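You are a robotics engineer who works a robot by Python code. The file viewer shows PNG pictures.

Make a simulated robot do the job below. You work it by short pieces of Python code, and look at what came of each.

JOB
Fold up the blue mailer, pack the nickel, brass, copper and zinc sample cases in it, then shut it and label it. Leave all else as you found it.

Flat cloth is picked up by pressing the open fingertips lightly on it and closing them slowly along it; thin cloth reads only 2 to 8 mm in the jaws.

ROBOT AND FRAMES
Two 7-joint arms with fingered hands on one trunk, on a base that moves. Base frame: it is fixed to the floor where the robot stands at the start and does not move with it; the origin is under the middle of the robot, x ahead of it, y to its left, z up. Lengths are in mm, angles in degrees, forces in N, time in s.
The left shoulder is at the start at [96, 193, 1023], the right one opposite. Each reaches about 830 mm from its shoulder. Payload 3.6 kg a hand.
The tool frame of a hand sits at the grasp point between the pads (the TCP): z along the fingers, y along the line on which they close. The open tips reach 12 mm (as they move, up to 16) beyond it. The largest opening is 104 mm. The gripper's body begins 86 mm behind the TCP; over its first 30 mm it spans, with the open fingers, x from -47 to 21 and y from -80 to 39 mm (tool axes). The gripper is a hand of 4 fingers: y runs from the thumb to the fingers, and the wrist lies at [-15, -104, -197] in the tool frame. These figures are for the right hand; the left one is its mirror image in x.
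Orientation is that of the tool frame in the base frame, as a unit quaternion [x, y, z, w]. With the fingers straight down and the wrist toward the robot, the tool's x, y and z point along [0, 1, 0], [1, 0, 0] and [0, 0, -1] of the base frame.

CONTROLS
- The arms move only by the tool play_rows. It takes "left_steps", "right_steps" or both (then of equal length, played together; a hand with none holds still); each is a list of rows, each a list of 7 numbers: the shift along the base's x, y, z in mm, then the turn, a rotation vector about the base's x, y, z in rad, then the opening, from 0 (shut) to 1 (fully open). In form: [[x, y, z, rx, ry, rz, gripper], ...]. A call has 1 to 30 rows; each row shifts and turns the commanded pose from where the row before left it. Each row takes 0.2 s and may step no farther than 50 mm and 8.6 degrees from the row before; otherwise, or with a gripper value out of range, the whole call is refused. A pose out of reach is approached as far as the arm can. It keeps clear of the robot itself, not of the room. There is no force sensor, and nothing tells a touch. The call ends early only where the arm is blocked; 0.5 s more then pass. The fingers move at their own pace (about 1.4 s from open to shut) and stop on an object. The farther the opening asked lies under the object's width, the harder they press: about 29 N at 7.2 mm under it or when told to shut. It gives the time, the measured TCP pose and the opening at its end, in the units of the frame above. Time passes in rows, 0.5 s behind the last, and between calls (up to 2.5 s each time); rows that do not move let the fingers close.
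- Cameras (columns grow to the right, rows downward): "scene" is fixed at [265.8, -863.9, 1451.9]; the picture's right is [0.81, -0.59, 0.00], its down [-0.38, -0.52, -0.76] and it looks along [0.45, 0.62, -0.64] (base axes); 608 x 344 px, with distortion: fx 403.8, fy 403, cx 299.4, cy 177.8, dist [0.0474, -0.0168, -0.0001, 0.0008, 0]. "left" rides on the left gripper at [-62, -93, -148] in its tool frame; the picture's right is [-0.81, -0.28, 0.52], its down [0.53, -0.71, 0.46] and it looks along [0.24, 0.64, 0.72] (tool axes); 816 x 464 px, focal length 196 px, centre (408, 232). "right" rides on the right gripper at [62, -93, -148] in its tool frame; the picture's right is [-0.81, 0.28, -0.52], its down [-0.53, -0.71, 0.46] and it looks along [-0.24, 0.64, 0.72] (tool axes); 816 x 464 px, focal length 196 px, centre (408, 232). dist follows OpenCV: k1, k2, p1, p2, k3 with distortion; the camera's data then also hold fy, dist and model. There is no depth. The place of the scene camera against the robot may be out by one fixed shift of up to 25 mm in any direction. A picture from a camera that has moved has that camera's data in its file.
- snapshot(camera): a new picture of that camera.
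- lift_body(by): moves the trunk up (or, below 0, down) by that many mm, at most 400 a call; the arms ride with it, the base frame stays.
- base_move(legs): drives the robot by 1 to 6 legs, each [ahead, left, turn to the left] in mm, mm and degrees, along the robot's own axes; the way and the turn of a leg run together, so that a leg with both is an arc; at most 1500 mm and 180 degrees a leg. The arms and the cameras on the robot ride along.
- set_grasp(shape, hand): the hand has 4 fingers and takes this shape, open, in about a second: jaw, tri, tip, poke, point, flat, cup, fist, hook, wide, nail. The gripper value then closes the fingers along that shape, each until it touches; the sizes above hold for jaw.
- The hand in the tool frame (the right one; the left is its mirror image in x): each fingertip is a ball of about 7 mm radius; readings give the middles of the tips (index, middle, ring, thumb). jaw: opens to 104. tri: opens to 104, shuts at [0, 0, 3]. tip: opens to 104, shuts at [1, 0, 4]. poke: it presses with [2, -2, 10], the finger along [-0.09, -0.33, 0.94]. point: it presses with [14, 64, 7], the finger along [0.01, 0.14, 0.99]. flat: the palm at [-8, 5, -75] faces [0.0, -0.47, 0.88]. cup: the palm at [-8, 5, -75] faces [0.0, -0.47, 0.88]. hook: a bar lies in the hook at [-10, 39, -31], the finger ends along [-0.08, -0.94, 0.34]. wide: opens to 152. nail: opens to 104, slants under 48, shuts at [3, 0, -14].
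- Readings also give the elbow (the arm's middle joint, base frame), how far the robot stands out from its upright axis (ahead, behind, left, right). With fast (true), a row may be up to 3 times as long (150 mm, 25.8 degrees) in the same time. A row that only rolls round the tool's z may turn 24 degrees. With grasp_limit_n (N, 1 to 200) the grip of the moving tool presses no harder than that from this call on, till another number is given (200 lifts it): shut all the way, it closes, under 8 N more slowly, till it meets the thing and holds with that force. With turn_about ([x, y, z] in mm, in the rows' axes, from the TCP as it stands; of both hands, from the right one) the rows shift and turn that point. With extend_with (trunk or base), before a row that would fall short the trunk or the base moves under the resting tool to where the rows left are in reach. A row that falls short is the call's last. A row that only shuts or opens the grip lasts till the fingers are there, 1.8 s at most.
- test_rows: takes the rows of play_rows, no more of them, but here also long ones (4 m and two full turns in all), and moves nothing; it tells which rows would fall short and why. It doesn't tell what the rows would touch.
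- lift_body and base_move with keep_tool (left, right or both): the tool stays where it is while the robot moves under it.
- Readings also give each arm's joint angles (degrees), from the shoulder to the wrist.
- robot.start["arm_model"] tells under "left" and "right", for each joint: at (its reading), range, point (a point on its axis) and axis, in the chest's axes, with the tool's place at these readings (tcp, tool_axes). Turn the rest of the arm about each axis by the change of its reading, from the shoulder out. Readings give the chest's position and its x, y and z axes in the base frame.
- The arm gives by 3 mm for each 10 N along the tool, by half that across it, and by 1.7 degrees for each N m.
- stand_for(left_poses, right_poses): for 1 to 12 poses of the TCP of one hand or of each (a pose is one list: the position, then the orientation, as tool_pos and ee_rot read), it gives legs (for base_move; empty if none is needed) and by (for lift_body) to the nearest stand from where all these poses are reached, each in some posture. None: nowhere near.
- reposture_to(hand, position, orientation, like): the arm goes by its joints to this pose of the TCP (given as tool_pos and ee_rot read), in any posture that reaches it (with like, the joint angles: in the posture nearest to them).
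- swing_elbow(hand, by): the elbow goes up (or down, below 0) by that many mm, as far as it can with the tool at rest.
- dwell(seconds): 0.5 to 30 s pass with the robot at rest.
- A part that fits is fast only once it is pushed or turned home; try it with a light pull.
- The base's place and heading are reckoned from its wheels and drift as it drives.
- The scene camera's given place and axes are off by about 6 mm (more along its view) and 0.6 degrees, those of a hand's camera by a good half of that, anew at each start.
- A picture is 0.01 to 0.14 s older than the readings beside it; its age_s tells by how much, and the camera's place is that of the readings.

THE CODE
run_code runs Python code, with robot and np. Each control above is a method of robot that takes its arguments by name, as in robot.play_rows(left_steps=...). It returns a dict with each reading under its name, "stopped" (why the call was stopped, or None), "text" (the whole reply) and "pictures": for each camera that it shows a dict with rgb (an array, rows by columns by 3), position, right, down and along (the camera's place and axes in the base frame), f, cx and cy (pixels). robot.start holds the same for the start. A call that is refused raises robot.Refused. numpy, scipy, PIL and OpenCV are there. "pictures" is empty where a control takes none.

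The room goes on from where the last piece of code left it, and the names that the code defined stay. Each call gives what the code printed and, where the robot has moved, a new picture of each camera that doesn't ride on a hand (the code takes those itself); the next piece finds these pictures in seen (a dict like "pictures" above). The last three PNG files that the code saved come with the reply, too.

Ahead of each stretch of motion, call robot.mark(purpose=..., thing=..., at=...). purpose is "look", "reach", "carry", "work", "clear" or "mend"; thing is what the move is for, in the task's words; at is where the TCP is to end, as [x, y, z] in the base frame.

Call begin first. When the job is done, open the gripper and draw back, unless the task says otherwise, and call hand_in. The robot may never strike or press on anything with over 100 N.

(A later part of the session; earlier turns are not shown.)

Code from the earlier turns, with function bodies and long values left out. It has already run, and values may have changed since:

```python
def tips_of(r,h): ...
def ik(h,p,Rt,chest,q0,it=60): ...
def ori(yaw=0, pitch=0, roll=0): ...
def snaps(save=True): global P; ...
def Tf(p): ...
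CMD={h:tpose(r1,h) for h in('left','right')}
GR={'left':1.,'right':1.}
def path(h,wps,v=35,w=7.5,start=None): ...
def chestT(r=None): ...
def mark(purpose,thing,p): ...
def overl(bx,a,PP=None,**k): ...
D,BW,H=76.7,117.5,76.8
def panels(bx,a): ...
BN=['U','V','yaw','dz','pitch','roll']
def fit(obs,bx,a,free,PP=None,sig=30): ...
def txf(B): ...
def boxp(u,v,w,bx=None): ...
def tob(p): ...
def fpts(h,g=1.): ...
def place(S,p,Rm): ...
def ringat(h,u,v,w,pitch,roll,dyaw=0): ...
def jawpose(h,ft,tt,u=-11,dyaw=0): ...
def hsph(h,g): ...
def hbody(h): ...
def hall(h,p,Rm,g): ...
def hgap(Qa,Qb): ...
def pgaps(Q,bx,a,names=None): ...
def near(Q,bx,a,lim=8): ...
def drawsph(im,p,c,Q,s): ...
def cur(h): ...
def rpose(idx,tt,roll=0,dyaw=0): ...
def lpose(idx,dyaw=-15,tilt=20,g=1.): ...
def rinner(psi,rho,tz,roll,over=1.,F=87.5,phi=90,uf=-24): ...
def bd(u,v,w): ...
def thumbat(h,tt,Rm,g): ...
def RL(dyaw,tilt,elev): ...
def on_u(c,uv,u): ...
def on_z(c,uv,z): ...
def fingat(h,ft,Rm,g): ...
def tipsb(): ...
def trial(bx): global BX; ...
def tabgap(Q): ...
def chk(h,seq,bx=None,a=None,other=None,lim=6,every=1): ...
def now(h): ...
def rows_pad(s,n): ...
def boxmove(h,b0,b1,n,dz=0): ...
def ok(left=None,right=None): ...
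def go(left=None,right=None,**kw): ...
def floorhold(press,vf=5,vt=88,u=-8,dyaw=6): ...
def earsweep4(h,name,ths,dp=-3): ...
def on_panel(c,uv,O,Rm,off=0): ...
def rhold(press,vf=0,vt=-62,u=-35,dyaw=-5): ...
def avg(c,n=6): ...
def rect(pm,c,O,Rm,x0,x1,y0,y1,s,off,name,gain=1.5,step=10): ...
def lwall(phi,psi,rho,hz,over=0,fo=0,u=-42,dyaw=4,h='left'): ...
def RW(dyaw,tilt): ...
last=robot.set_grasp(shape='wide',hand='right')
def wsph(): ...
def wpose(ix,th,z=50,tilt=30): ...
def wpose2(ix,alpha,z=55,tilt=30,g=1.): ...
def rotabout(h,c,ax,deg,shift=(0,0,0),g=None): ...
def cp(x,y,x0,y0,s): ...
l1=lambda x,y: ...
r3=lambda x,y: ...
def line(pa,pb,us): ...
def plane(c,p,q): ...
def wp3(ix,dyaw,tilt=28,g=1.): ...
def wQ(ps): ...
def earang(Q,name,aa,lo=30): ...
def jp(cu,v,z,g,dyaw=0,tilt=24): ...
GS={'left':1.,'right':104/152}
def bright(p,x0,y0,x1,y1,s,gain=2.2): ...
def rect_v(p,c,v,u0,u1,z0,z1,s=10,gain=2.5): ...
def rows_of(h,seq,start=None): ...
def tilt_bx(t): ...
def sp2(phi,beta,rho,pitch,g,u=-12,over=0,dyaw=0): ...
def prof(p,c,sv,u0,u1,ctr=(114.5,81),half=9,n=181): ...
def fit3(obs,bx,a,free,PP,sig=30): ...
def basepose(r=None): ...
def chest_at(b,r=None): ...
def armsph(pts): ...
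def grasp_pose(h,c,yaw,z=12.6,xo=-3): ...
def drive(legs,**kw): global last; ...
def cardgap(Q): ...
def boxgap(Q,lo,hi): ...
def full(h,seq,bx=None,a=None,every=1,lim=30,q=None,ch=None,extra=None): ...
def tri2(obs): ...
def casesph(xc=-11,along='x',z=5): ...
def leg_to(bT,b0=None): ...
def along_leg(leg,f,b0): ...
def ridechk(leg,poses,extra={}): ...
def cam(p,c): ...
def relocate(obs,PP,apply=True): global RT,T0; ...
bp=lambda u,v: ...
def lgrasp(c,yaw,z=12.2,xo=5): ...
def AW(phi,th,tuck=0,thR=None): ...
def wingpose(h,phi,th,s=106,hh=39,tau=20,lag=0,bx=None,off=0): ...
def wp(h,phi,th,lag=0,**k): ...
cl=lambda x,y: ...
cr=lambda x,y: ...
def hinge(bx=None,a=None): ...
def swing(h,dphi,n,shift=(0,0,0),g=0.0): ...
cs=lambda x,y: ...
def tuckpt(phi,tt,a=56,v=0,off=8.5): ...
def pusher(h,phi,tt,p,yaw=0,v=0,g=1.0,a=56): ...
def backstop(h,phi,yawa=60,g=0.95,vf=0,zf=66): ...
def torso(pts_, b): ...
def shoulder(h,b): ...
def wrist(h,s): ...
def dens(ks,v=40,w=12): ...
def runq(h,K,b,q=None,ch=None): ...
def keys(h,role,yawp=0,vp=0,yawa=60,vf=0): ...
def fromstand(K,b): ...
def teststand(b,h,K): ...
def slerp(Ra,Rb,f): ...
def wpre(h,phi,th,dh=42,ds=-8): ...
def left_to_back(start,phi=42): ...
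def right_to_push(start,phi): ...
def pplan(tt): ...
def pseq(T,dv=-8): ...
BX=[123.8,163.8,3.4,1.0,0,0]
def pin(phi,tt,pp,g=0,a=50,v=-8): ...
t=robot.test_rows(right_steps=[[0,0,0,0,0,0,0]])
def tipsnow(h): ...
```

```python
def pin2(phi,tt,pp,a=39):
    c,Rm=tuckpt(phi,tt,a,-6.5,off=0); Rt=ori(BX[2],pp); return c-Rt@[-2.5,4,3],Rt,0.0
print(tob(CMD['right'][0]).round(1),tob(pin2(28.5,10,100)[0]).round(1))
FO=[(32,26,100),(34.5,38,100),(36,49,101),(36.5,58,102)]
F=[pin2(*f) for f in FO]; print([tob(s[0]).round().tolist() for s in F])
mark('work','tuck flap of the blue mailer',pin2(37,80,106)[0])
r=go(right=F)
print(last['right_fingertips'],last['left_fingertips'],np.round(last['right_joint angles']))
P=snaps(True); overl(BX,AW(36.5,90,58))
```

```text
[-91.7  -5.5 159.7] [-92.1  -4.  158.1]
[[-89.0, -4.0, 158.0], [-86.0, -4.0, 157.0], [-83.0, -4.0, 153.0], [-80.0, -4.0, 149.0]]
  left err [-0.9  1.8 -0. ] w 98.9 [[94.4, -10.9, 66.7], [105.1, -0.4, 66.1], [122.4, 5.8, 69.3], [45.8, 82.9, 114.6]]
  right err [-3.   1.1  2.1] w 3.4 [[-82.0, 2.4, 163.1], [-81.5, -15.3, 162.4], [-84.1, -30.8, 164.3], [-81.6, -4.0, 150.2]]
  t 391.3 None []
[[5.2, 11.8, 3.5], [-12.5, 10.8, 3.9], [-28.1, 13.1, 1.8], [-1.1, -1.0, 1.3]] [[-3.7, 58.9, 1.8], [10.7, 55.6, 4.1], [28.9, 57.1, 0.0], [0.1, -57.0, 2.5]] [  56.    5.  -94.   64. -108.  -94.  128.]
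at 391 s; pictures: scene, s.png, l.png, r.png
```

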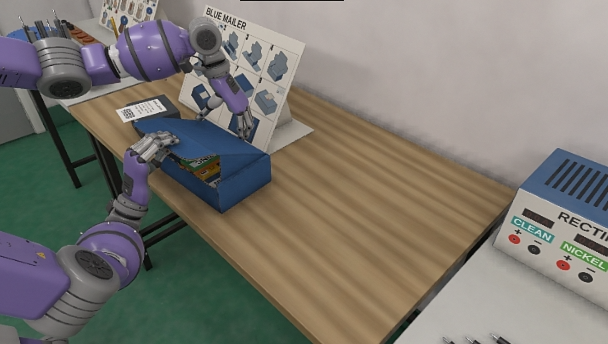

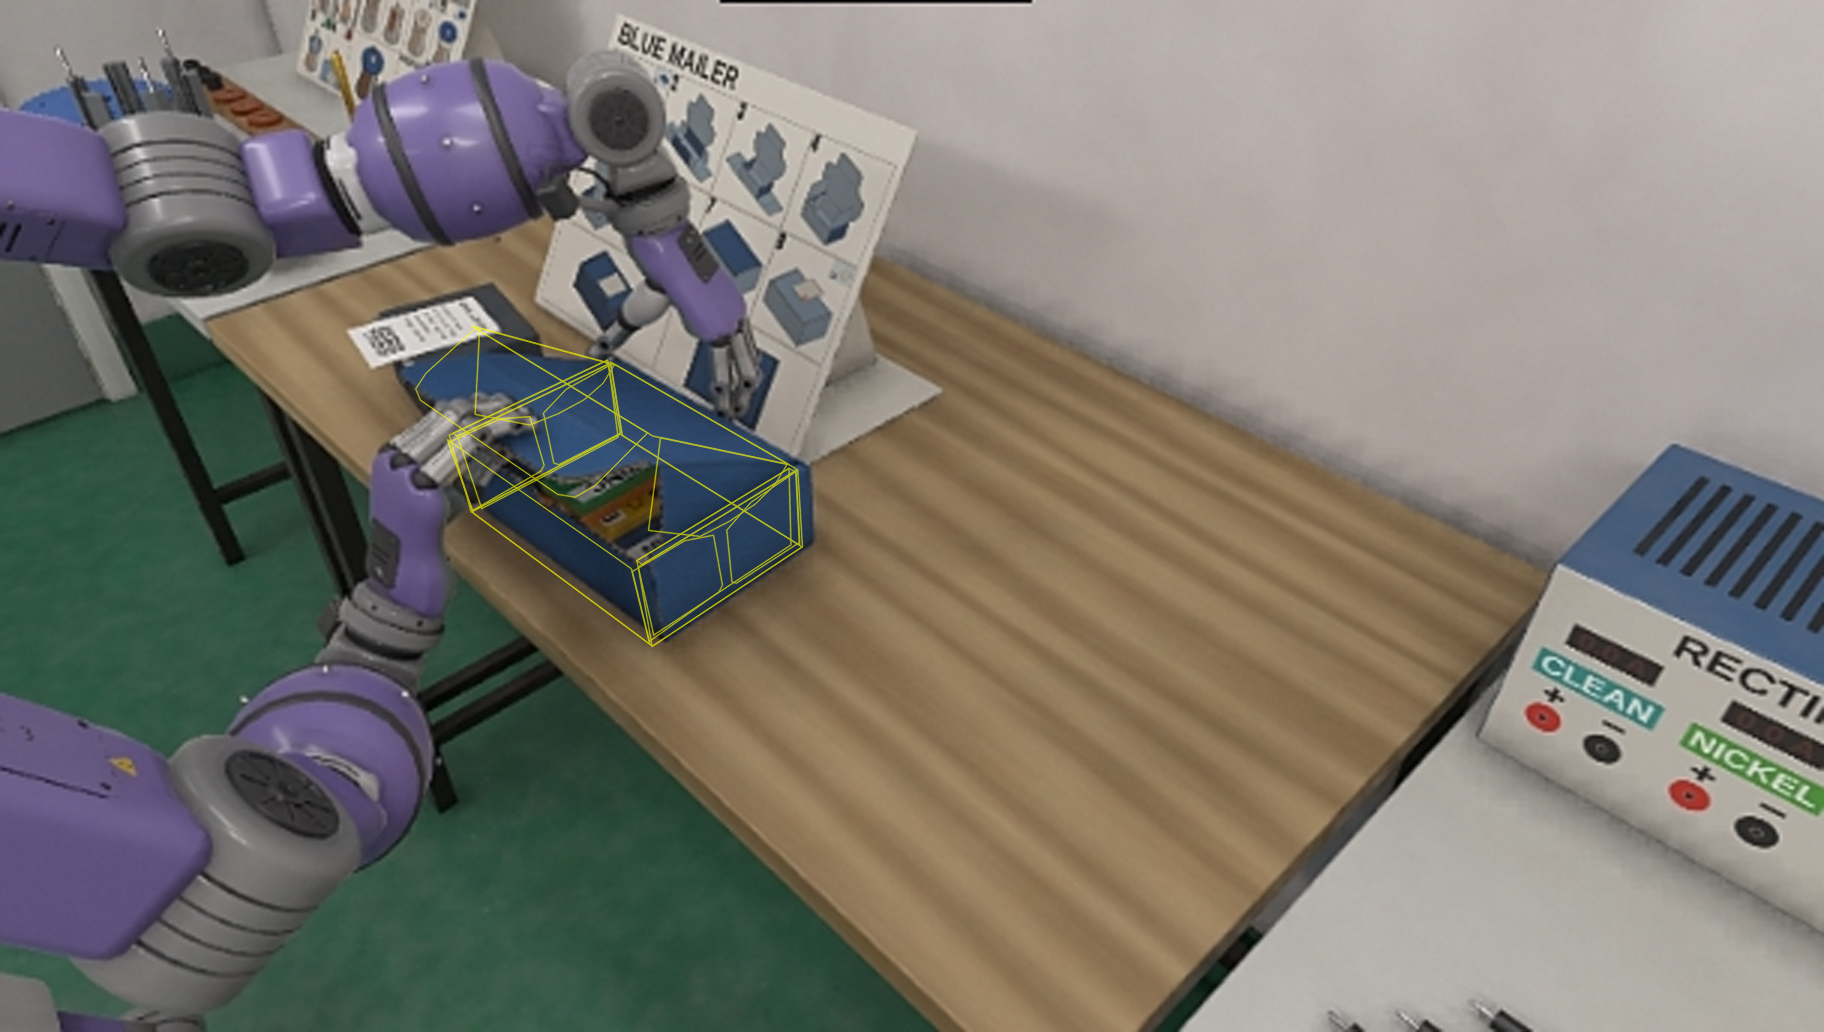

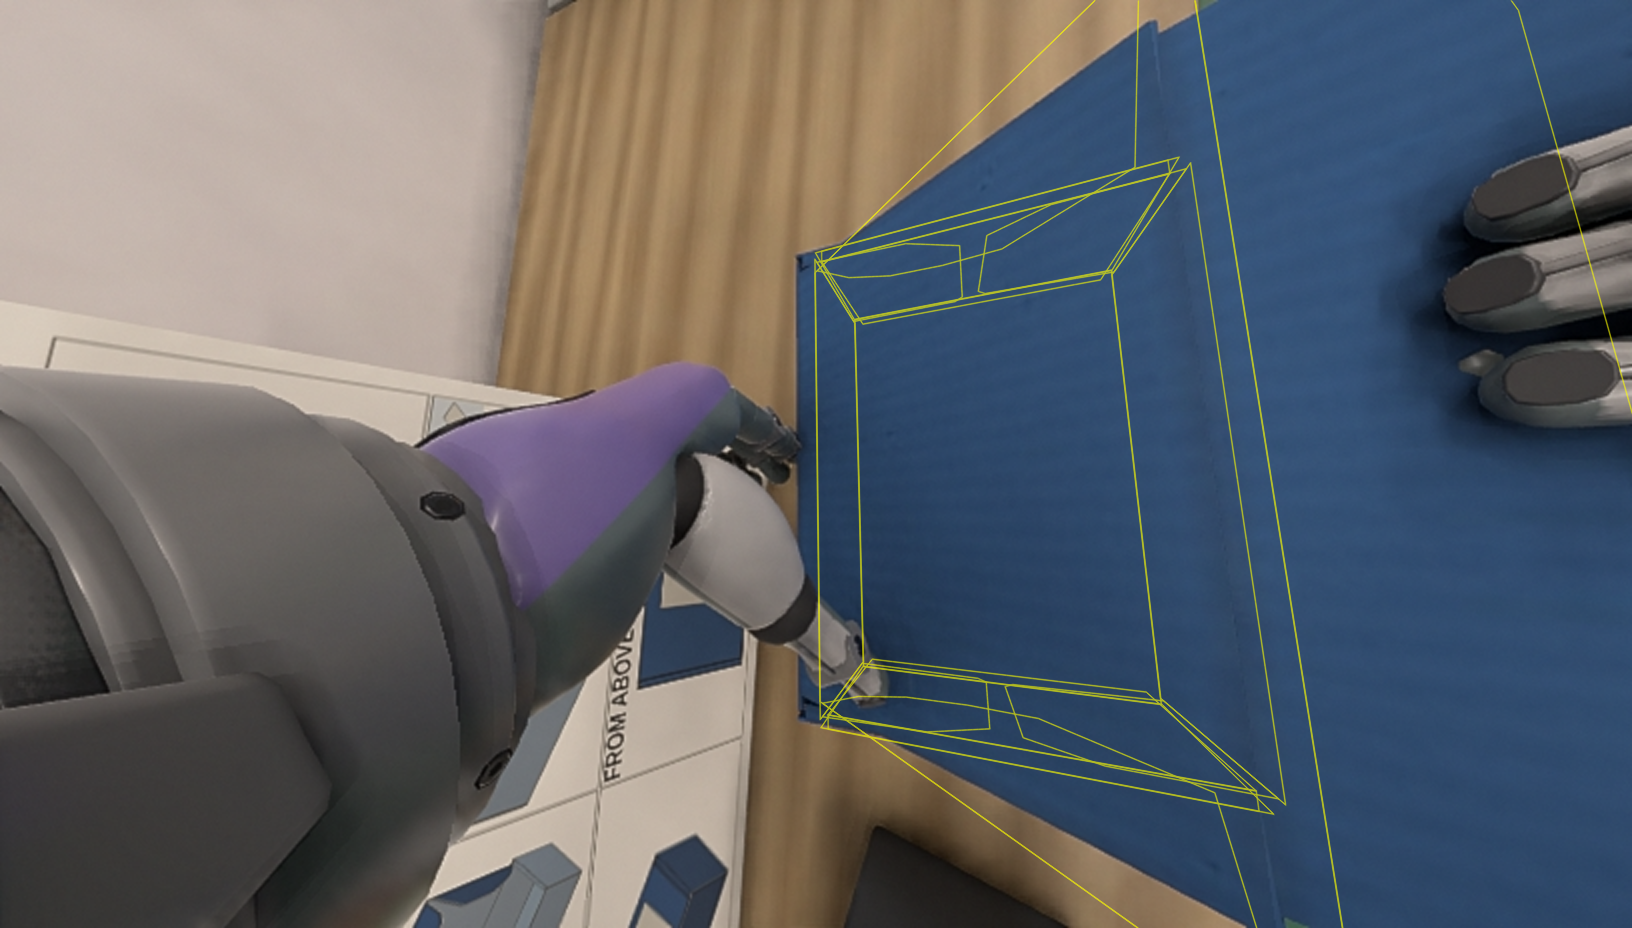

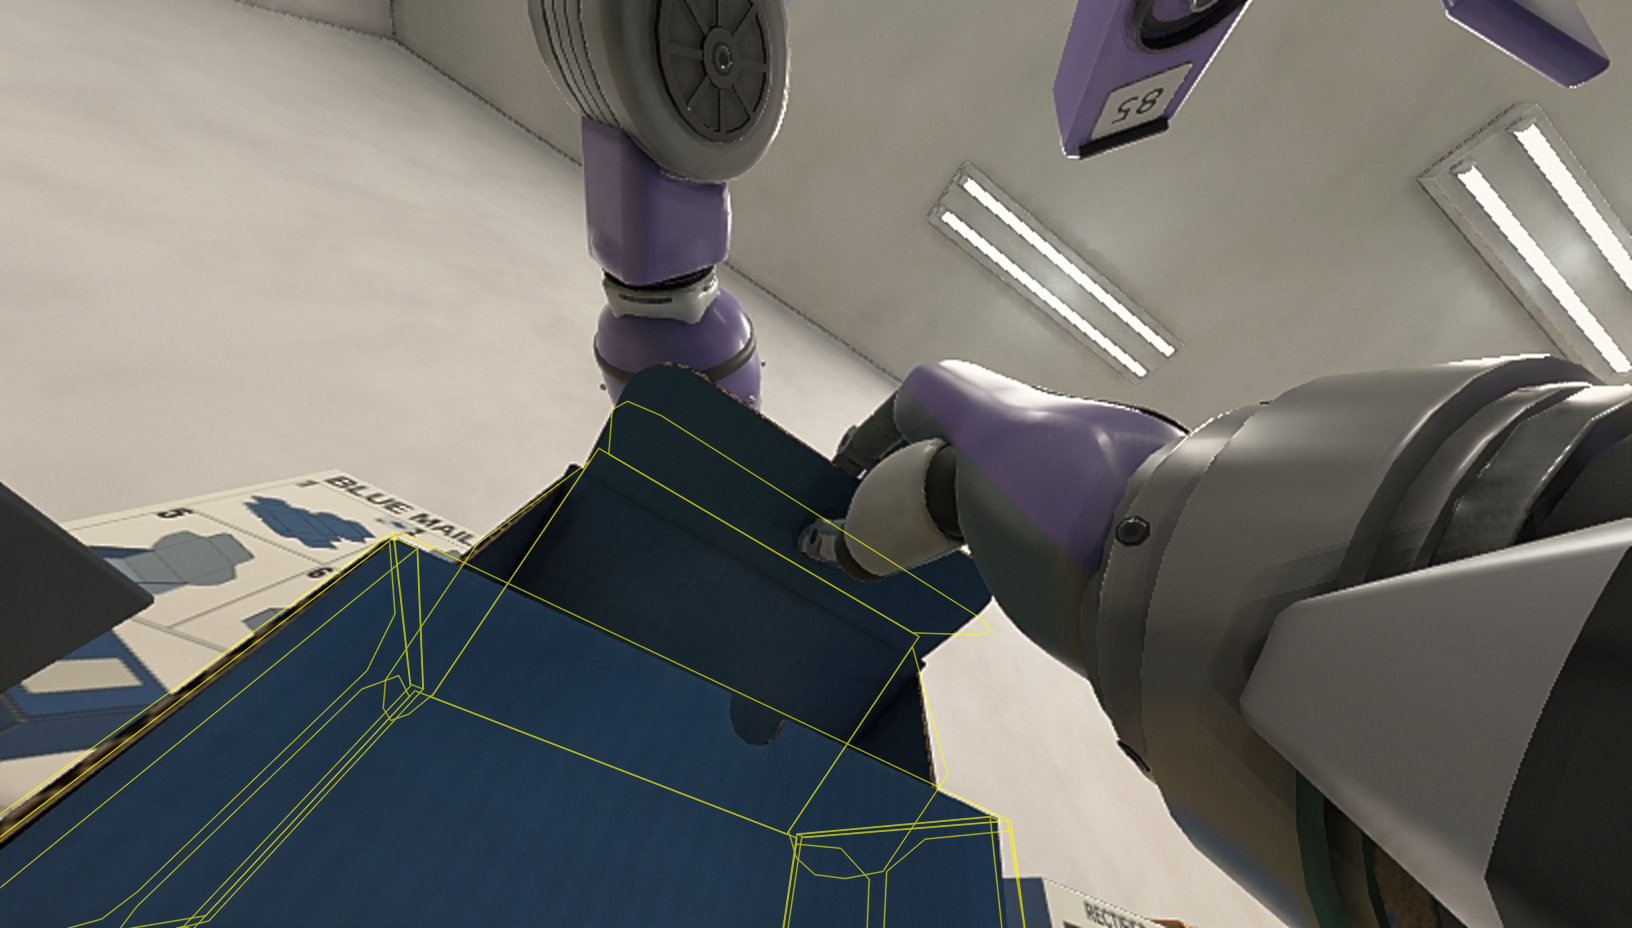

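```python
obs=[('left','lid',3,(1155,20)),('left','oR',(77,-79),(797,256)),('left','oL',(77,79),(799,717)),('left','tuck',1,(1283,917)),
('scene','oR',(77,-79),(808,462)),('scene','base',(78,-119),(814,540)),('scene','base',(-78,-119),(666,633)),('scene','F',(-H,-116),(648,559)),('scene','tuck',3,(400,368)),
('right','lid',2,(570,465)),('right','lid',3,(926,662)),('right','F',(-H,-116),(1001,820)),('right','tuck',3,(664,364))]
b,a=fit(obs,BX,AW(28,90,14),BN[:5]+['lid','tuck']); print('phi',180-a['B']-a['lid'])
overl(b,a)
```

```text
fit [133.1, 163.7, 3.4, 1.6, -0.4, 0.0] {'F': 87, 'B': 89.3, 'lid': 64.3, 'oL': 90, 'wL': 90, 'eBL': 90, 'eFL': 90, 'sL': 90, 'iL': 90, 'eFR': 90, 'eBR': 90, 'oR': 90, 'sR': 90, 'iR': 90, 'wR': 90, 'tuck': 7.7} res [0.3, 0.9, 3.1, 0.4, 0.3, 0.6, 2.7, 1.5, 1.7, 3.3, 3.6, 4.0, 2.1]
phi 26.453233664377066
at 391 s; pictures: s.png, l.png, r.png
```

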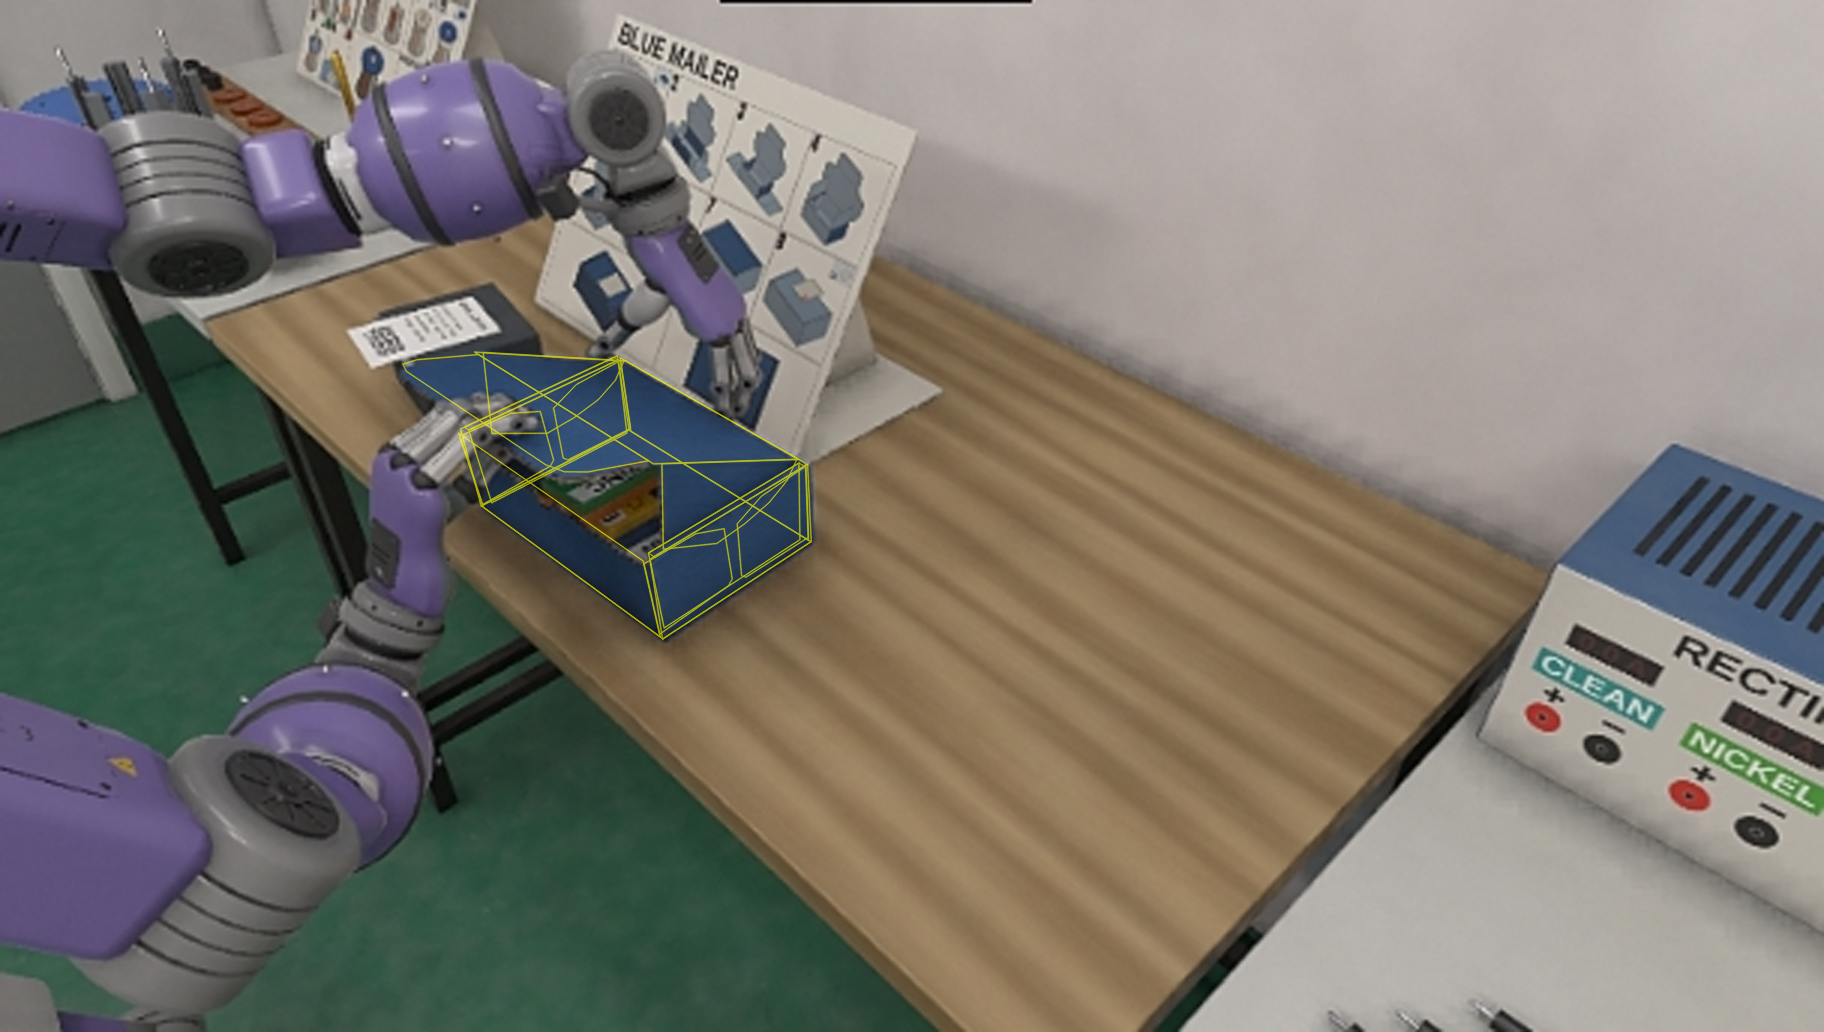

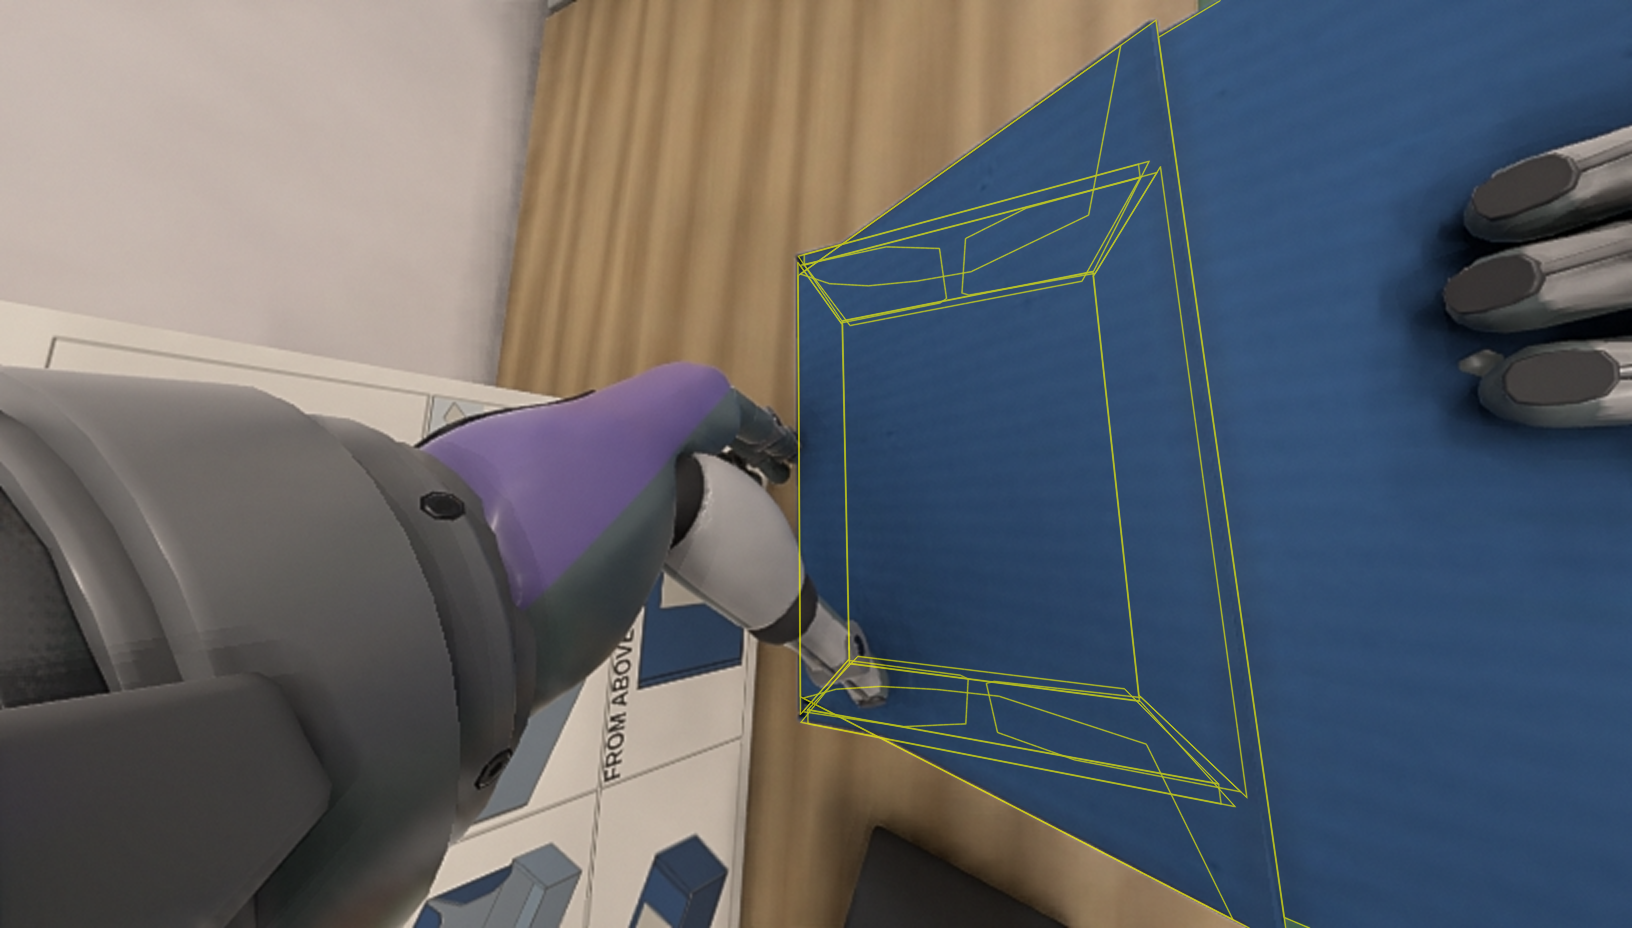

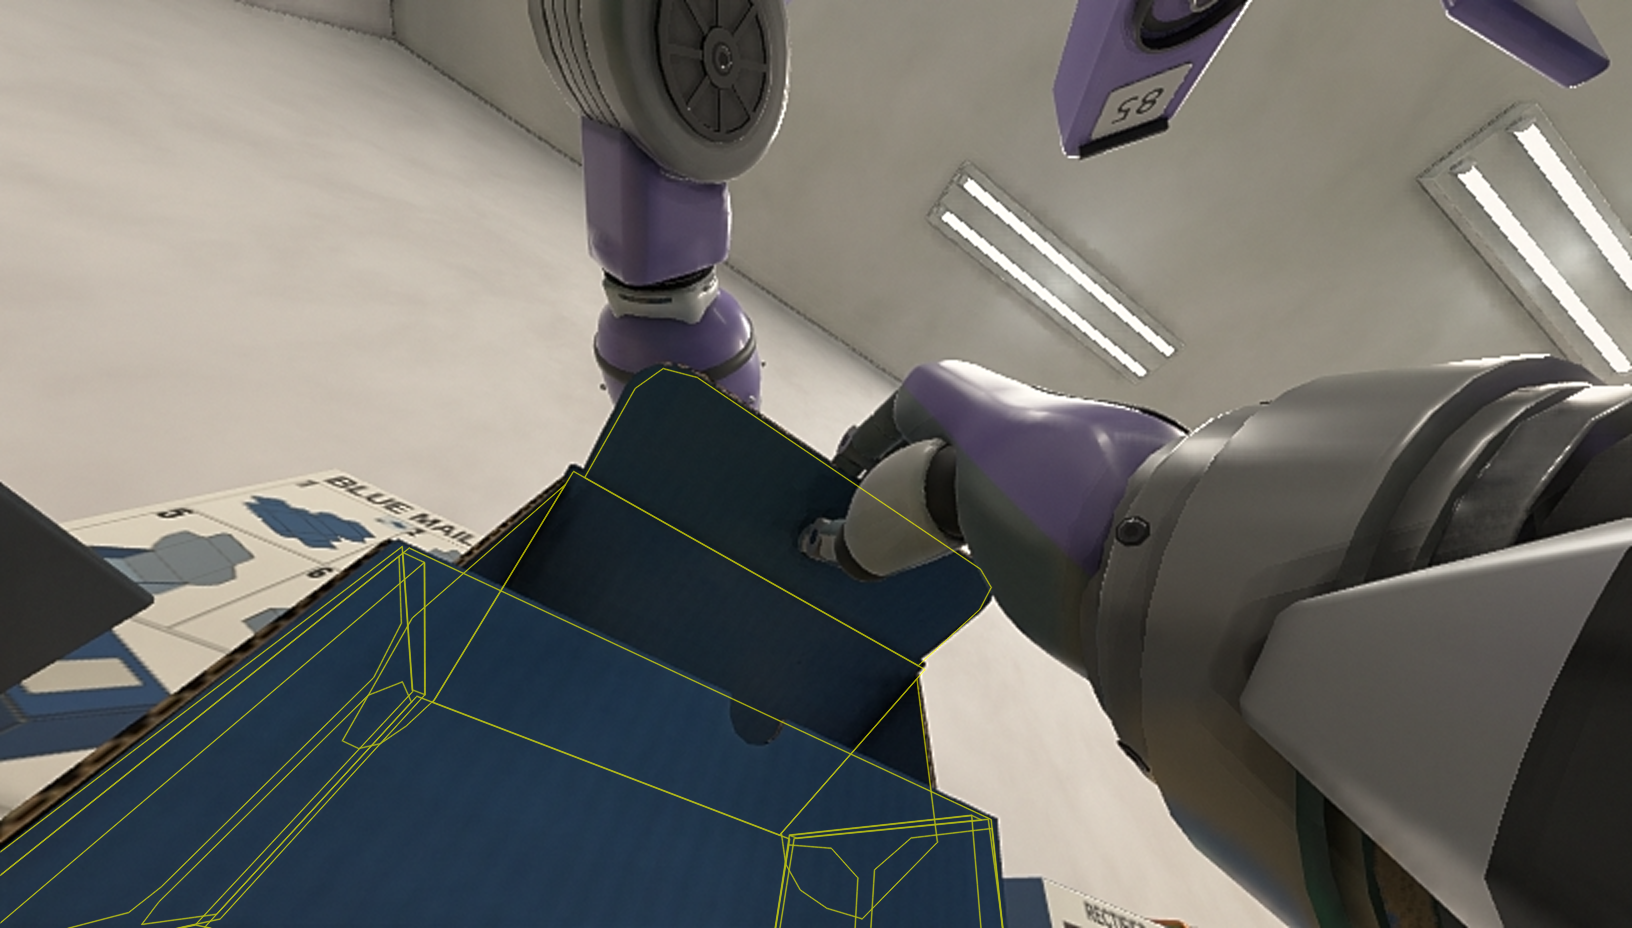

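```python
BX=[133.1,163.7,3.4,1.0,0,0]
from scipy.optimize import brentq
def backstop2(phi,uf=86.5,vf=-10,zf=65,yawa=60,g=.95):
    O,Rm=panels(BX,AW(phi,91))[1]['lid']
    def mk(p):
        Rt=ori(BX[2]-yawa,p); return boxp(uf,vf,zf)-Rt@[-6,7.5+51.5*g,3.5],Rt
    def gap(p):
        t,Rt=mk(p); return -((t+Rt@[0,-8-52*g,2.5]-O)@Rm)[2]-8.8
    p=brentq(gap,-70,10); t,Rt=mk(p); return t,Rt,g,p,((t+Rt@[0,-8-52*g,2.5]-O)@Rm).round()
print(tob(CMD['left'][0]).round(),tob(CMD['left'][0]+CMD['left'][1]@[-6,56.4,3.5]).round(1))
for ya in(61,55,50):
  for phi in(38,42):
    s=backstop2(phi,74,-10,63,ya); q,e,er,mg,pts=ik('left',s[0],s[1],chestT(),np.array(last['left_joint angles']),it=16)
    print(ya,phi,tob(s[0]).round(),round(s[3]),s[4],q.round(),round(e),robot.test_rows(left_steps=rows_of('left',[s[:3]]))['text'][:60].split('\n')[0])
    print('   tips',[tob(s[0]+s[1]@t).round().tolist() for t in([-6,56.4,3.5],[11,56,4],[28,57,0])], 'card',cardgap(hall('left',*s[:3])))
```

```text
[63. 36. 93.] [ 82.  -10.6  66. ]
61 38 [57. 33. 96.] -33 [63. 76. -9.] [  91.   14.  -55.   42. -124.   88.  154.] 0 every row is in reach
   tips [[74.0, -10.0, 63.0], [89.0, -1.0, 63.0], [105.0, 4.0, 66.0]] card 49.6
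61 42 [58. 31. 99.] -35 [66. 73. -9.] [  94.   11.  -58.   35. -123.   88.  152.] 0 every row is in reach
   tips [[74.0, -10.0, 63.0], [89.0, -1.0, 63.0], [105.0, 4.0, 66.0]] card 48.7
55 38 [54. 29. 99.] -36 [72. 69. -9.] [  93.   11.  -56.   36. -125.   89.  159.] 0 every row is in reach
   tips [[74.0, -10.0, 63.0], [88.0, 0.0, 63.0], [103.0, 7.0, 65.0]] card 48.9
55 42 [ 55.  28. 101.] -39 [74. 65. -9.] [  97.    5.  -60.   23. -123.   88.  154.] 0 every row is in reach
   tips [[74.0, -10.0, 63.0], [88.0, 0.0, 63.0], [103.0, 7.0, 65.0]] card 47.9
50 38 [ 52.  26. 101.] -38 [78. 62. -9.] [  95.    8.  -58.   29. -125.   90.  161.] 0 every row is in reach
   tips [[74.0, -10.0, 63.0], [87.0, 1.0, 63.0], [102.0, 10.0, 65.0]] card 48.6
50 42 [ 53.  24. 103.] -42 [80. 59. -9.] [  99.    2.  -61.   16. -123.   88.  157.] 5 every row is in reach
   tips [[74.0, -10.0, 63.0], [87.0, 1.0, 63.0], [102.0, 10.0, 65.0]] card 47.5
at 391 s; pictures: scene
```

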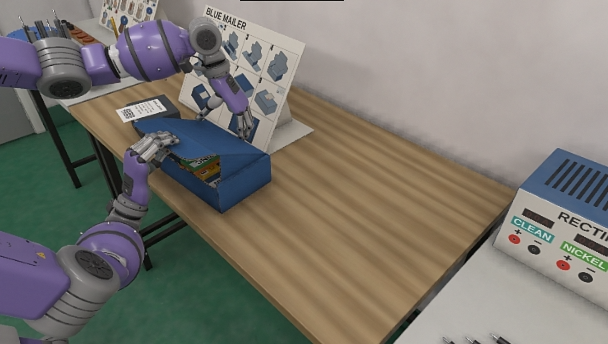

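```python
sb=backstop2(41,76,-10,63,60); sL=path('left',[(sb[0],sb[1],sb[2],3)])
FO=[(29,12,103),(33,18,104),(37,27,105),(39,39,106),(39,52,106),(39,63,106)]
F=[pin2(*f,a=38) for f in FO]; print(tob(CMD['right'][0]).round(),[tob(s[0]).round().tolist() for s in F])
r=go(left=sL,right=F)
print(last['right_fingertips'],last['left_fingertips'],np.round(last['right_joint angles']))
P=snaps(True); overl(BX,AW(39,90,50))
```

```text
[-89.  -3. 149.] [[-91.0, -4.0, 158.0], [-86.0, -4.0, 165.0], [-80.0, -4.0, 171.0], [-78.0, -4.0, 168.0], [-77.0, -4.0, 160.0], [-74.0, -4.0, 153.0]]
  left err [ 2.2 -0.1  3.7] w 97.9 [[80.0, -11.0, 67.0], [93.3, -0.5, 67.4], [110.7, 5.8, 70.3], [35.8, 73.1, 131.2]]
  right err [-3.5  2.4  2.5] w 4.3 [[-78.7, 4.3, 167.6], [-78.9, -14.0, 168.1], [-81.4, -29.1, 167.2], [-76.4, -3.0, 155.3]]
  t 393.0 None []
[[5.8, 12.3, 2.7], [-12.5, 12.7, 2.7], [-27.6, 12.5, 0.1], [-1.4, -0.2, 1.4]] [[-6.1, 57.5, 3.0], [10.7, 55.6, 4.1], [28.9, 57.1, 0.0], [0.1, -57.0, 2.5]] [  57.    1.  -93.   54. -110.  -97.  134.]
at 393 s; pictures: scene, s.png, l.png, r.png
```

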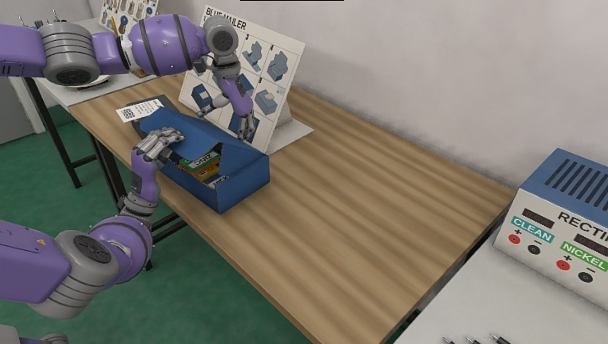

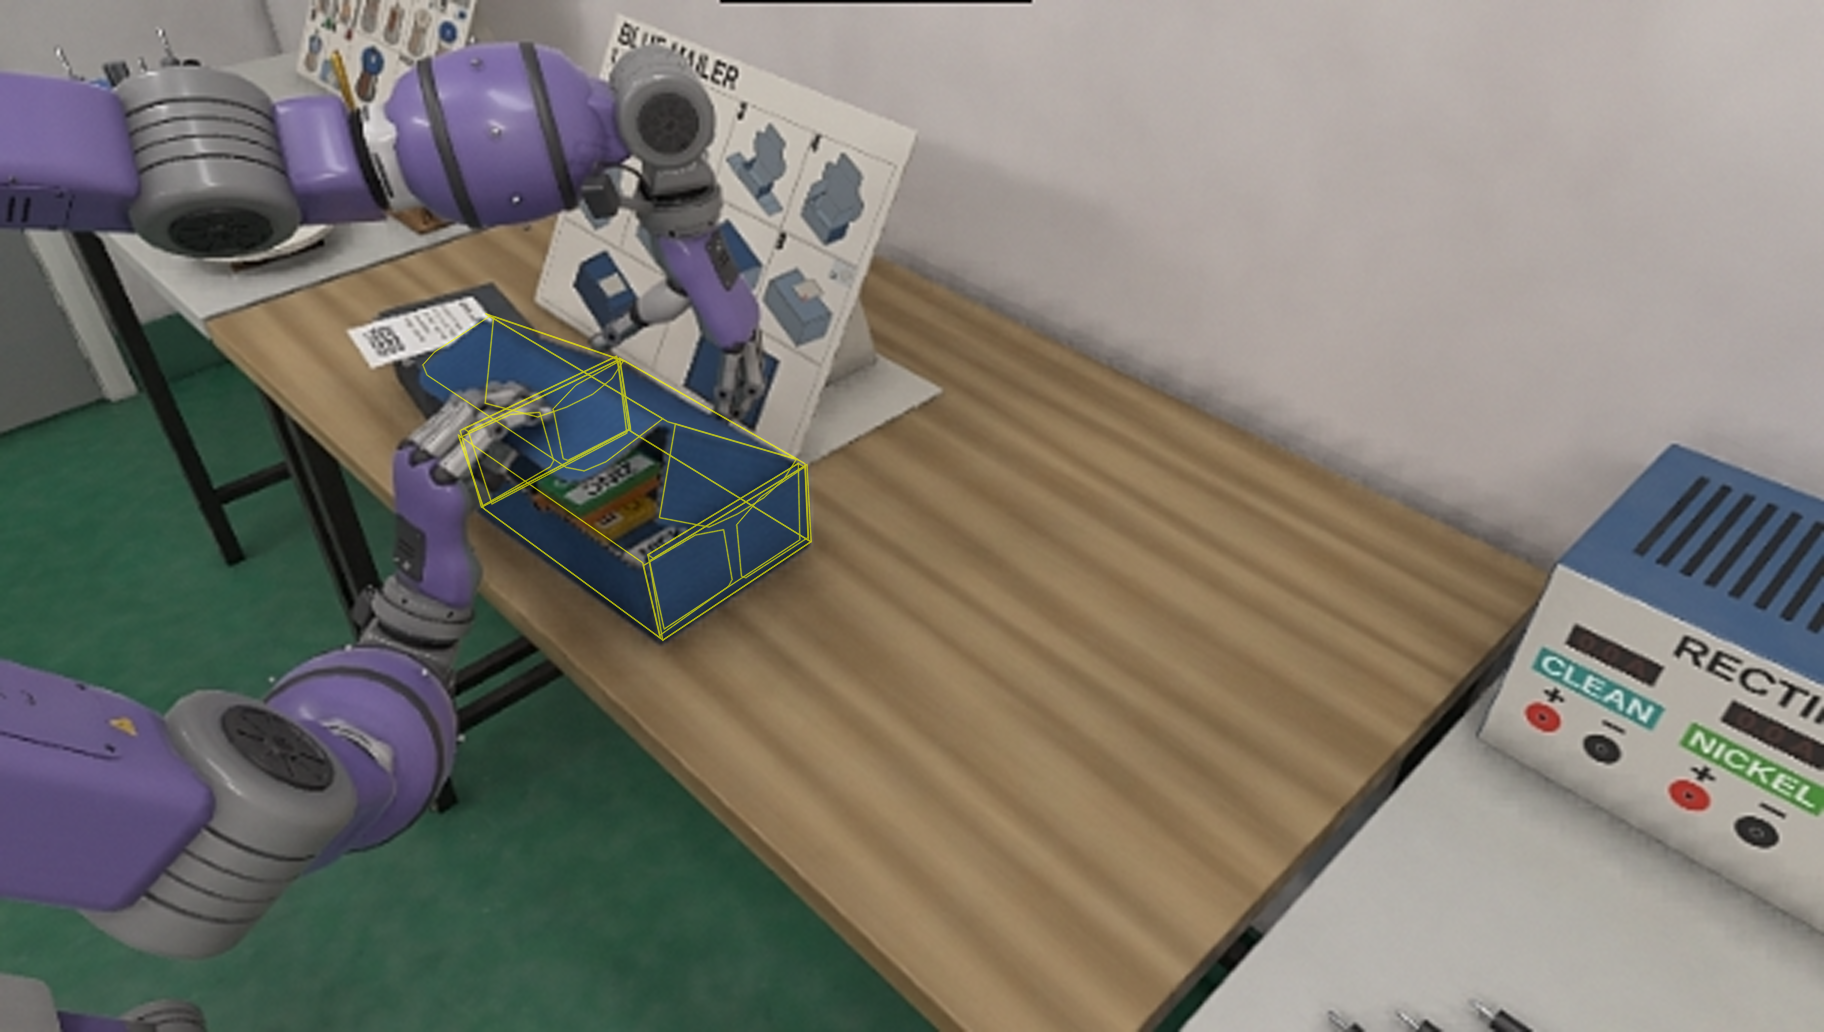

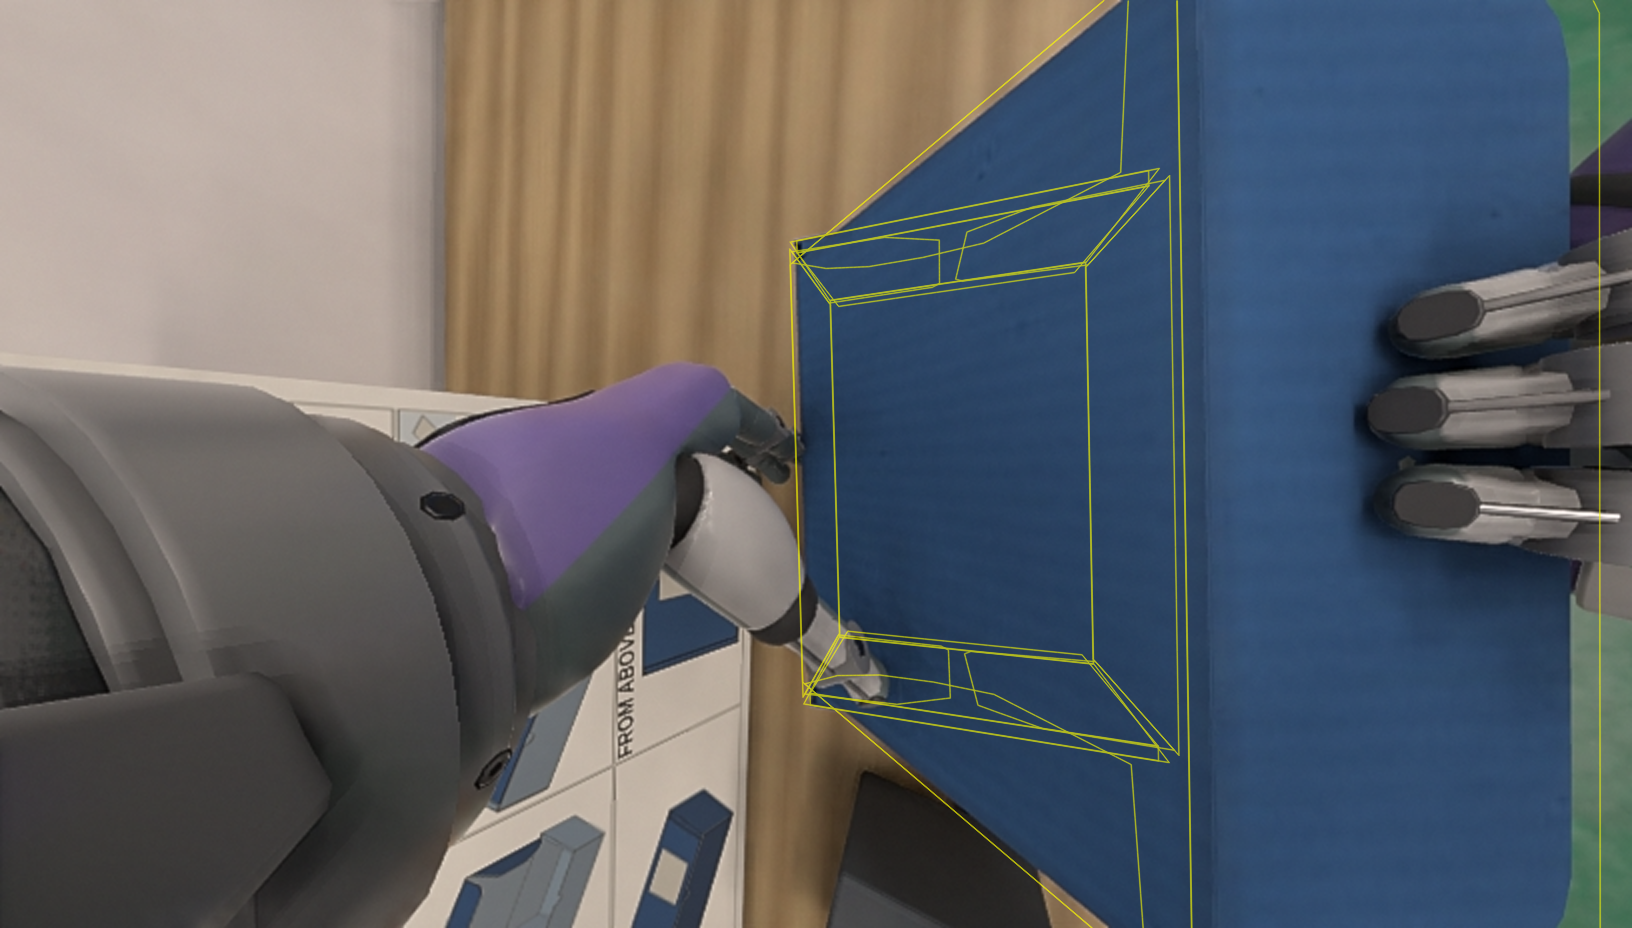

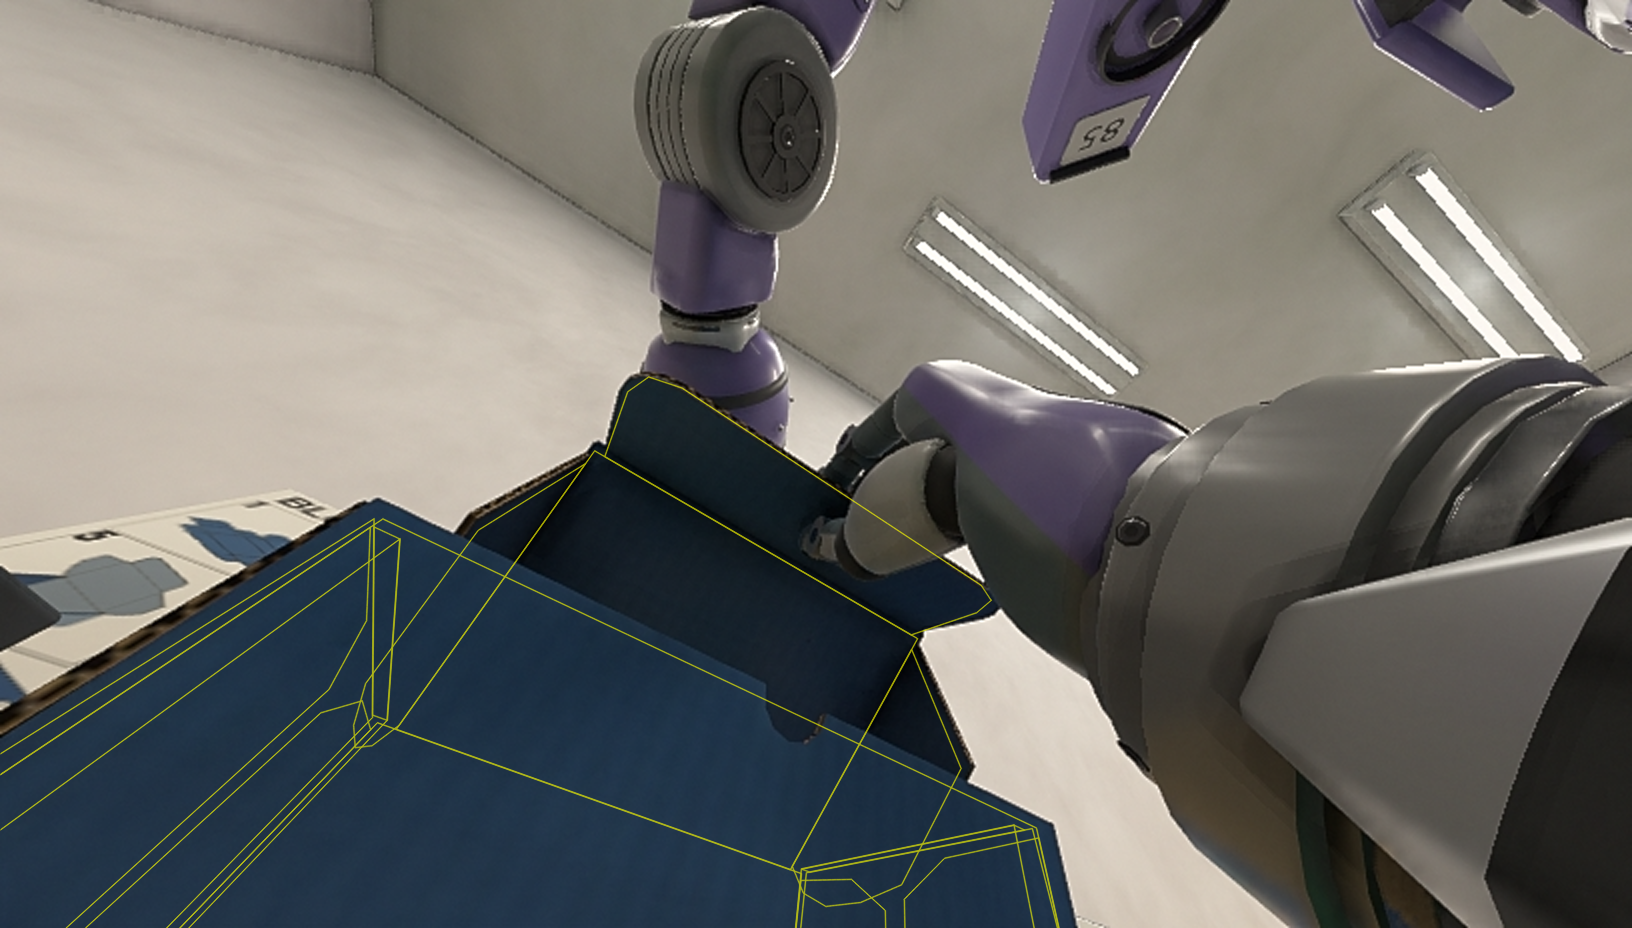

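```python
obs=[('left','oR',(77,-79),(795,241)),('left','oL',(77,79),(808,702)),('left','tuck',5,(1569,72)),('left','tuck',4,(1570,885)),
('scene','oR',(77,-79),(806,463)),('scene','base',(-78,-119),(662,641)),('scene','F',(-H,-116),(643,565)),('scene','tuck',3,(420,378)),('scene','wR',5,(659,519)),('scene','lid',3,(671,426)),
('right','lid',2,(597,443)),('right','lid',3,(920,640)),('right','F',(-H,-116),(1052,826)),('right','F',(-H,116),(378,500)),('right','wR',5,(973,770))]
b,a=fit(obs,BX,AW(38,90,55),BN[:3]+['lid','tuck']); print('phi',180-a['B']-a['lid'])
O,Rm=panels(b,a)[1]['tuck']; print(((Tf(tips_of(last,'right'))-O)@Rm).round(1))
```

```text
fit [128.2, 163.3, 3.5, 1.0, 0.0, 0.0] {'F': 87, 'B': 89.3, 'lid': 52.8, 'oL': 90, 'wL': 90, 'eBL': 90, 'eFL': 90, 'sL': 90, 'iL': 90, 'eFR': 90, 'eBR': 90, 'oR': 90, 'sR': 90, 'iR': 90, 'wR': 90, 'tuck': 54.4} res [1.9, 3.1, 11.0, 0.5, 1.6, 2.0, 1.7, 0.5, 2.3, 3.7, 0.6, 3.0, 1.0, 1.6, 1.5]
phi 37.88173278133445
[[ 33.6   4.5  -7. ]
 [ 33.7 -13.8  -7.5]
 [ 36.3 -28.9  -7.4]
 [ 34.9  -2.8   5.5]]
at 393 s; pictures: none, as the robot has not moved
```

```python
BX=[128.2,163.3,3.5,1.0,0,0]
p0=CMD['right'][0]; m0=pin2(37.9,54.4,106,34)[0]; F=[]
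for i,(phi,tt,pp) in enumerate([(38.7,62,108),(39.5,70,110),(40,78,112),(40.5,86,114)]):
    m,Rt,_=pin2(phi,tt,pp,34); n=tuckpt(phi,tt)[1][:,2]
    F.append((p0+m-m0+n*(i+1)*0.8,Rt,0.0))
    Q=hall('right',m,Rt,0); print(tob(F[-1][0]).round(),near(Q,BX,AW(phi,90,tt),14),'tab',round(tabgap(hall('right',*F[-1]))))
print(ok(right=F))
```

```text
[-66.  -4. 150.] {'tuck': -5.1} tab 39
[-62.  -4. 147.] {'tuck': -5.2} tab 30
[-58.  -4. 144.] {'tuck': -5.4} tab 20
[-53.  -4. 141.] {'tuck': -5.6} tab 9
NOT OK: right hand would fall short: row 4 (row 4: the arm is stretched; short by 4.0 mm and 1.0 degrees; the last pose is in reach with the trunk moved by -100.0 mm; with extend_with the robot looks for a place from which the rows are in reach)
right fingertips at the last pose, as now bent (base frame): [[495.0, -116.0, 952.0], [498.0, -133.0, 952.0], [499.0, -149.0, 951.0], [499.0, -122.0, 941.0]]
False
at 393 s; pictures: scene
```

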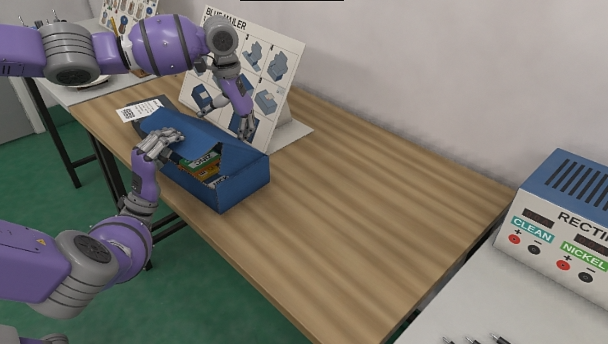

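```python
F=[];L=[]; pl,Rl=CMD['left']
for i,(phi,tt,pp) in enumerate([(38.7,62,107),(39.5,70,108.5),(40,78,110),(40.5,85,111.5)]):
    m,Rt,_=pin2(phi,tt,pp,34); n=tuckpt(phi,tt)[1][:,2]; sh=bd(-2*(i+1),0,0)
    F.append((p0+m-m0+n*(i+1)*0.8+sh,Rt,0.0)); L.append((pl+sh,Rl,.95))
print(round(tabgap(hall('right',*F[-1]))))
mark('work','tuck flap of the blue mailer',F[-1][0])
r=go(left=L,right=F)
print(last['right_fingertips'],last['left_fingertips'],np.round(last['right_joint angles']))
P=snaps(True); overl([BX[0]-8]+BX[1:],AW(40.5,90,85))
```

```text
24
  left err [5.9 0.4 1.7] w 96.6 [[83.1, -9.8, 64.8], [94.4, 0.2, 65.7], [111.8, 6.6, 68.7], [36.0, 73.5, 129.1]]
  right err [-4.7  2.   3.6] w 5.1 [[-68.9, 4.1, 157.1], [-68.9, -14.6, 158.2], [-71.3, -29.2, 155.5], [-64.0, -2.9, 144.7]]
  t 394.4 None []
[[5.8, 12.3, 2.7], [-12.9, 13.1, 3.2], [-27.5, 11.4, -0.1], [-1.1, -1.2, 2.5]] [[-4.2, 58.1, 3.0], [10.7, 55.6, 4.1], [28.9, 57.1, 0.0], [0.1, -57.0, 2.5]] [  57.  -10.  -93.   31. -111. -106.  146.]
at 394 s; pictures: scene, s.png, l.png, r.png
```

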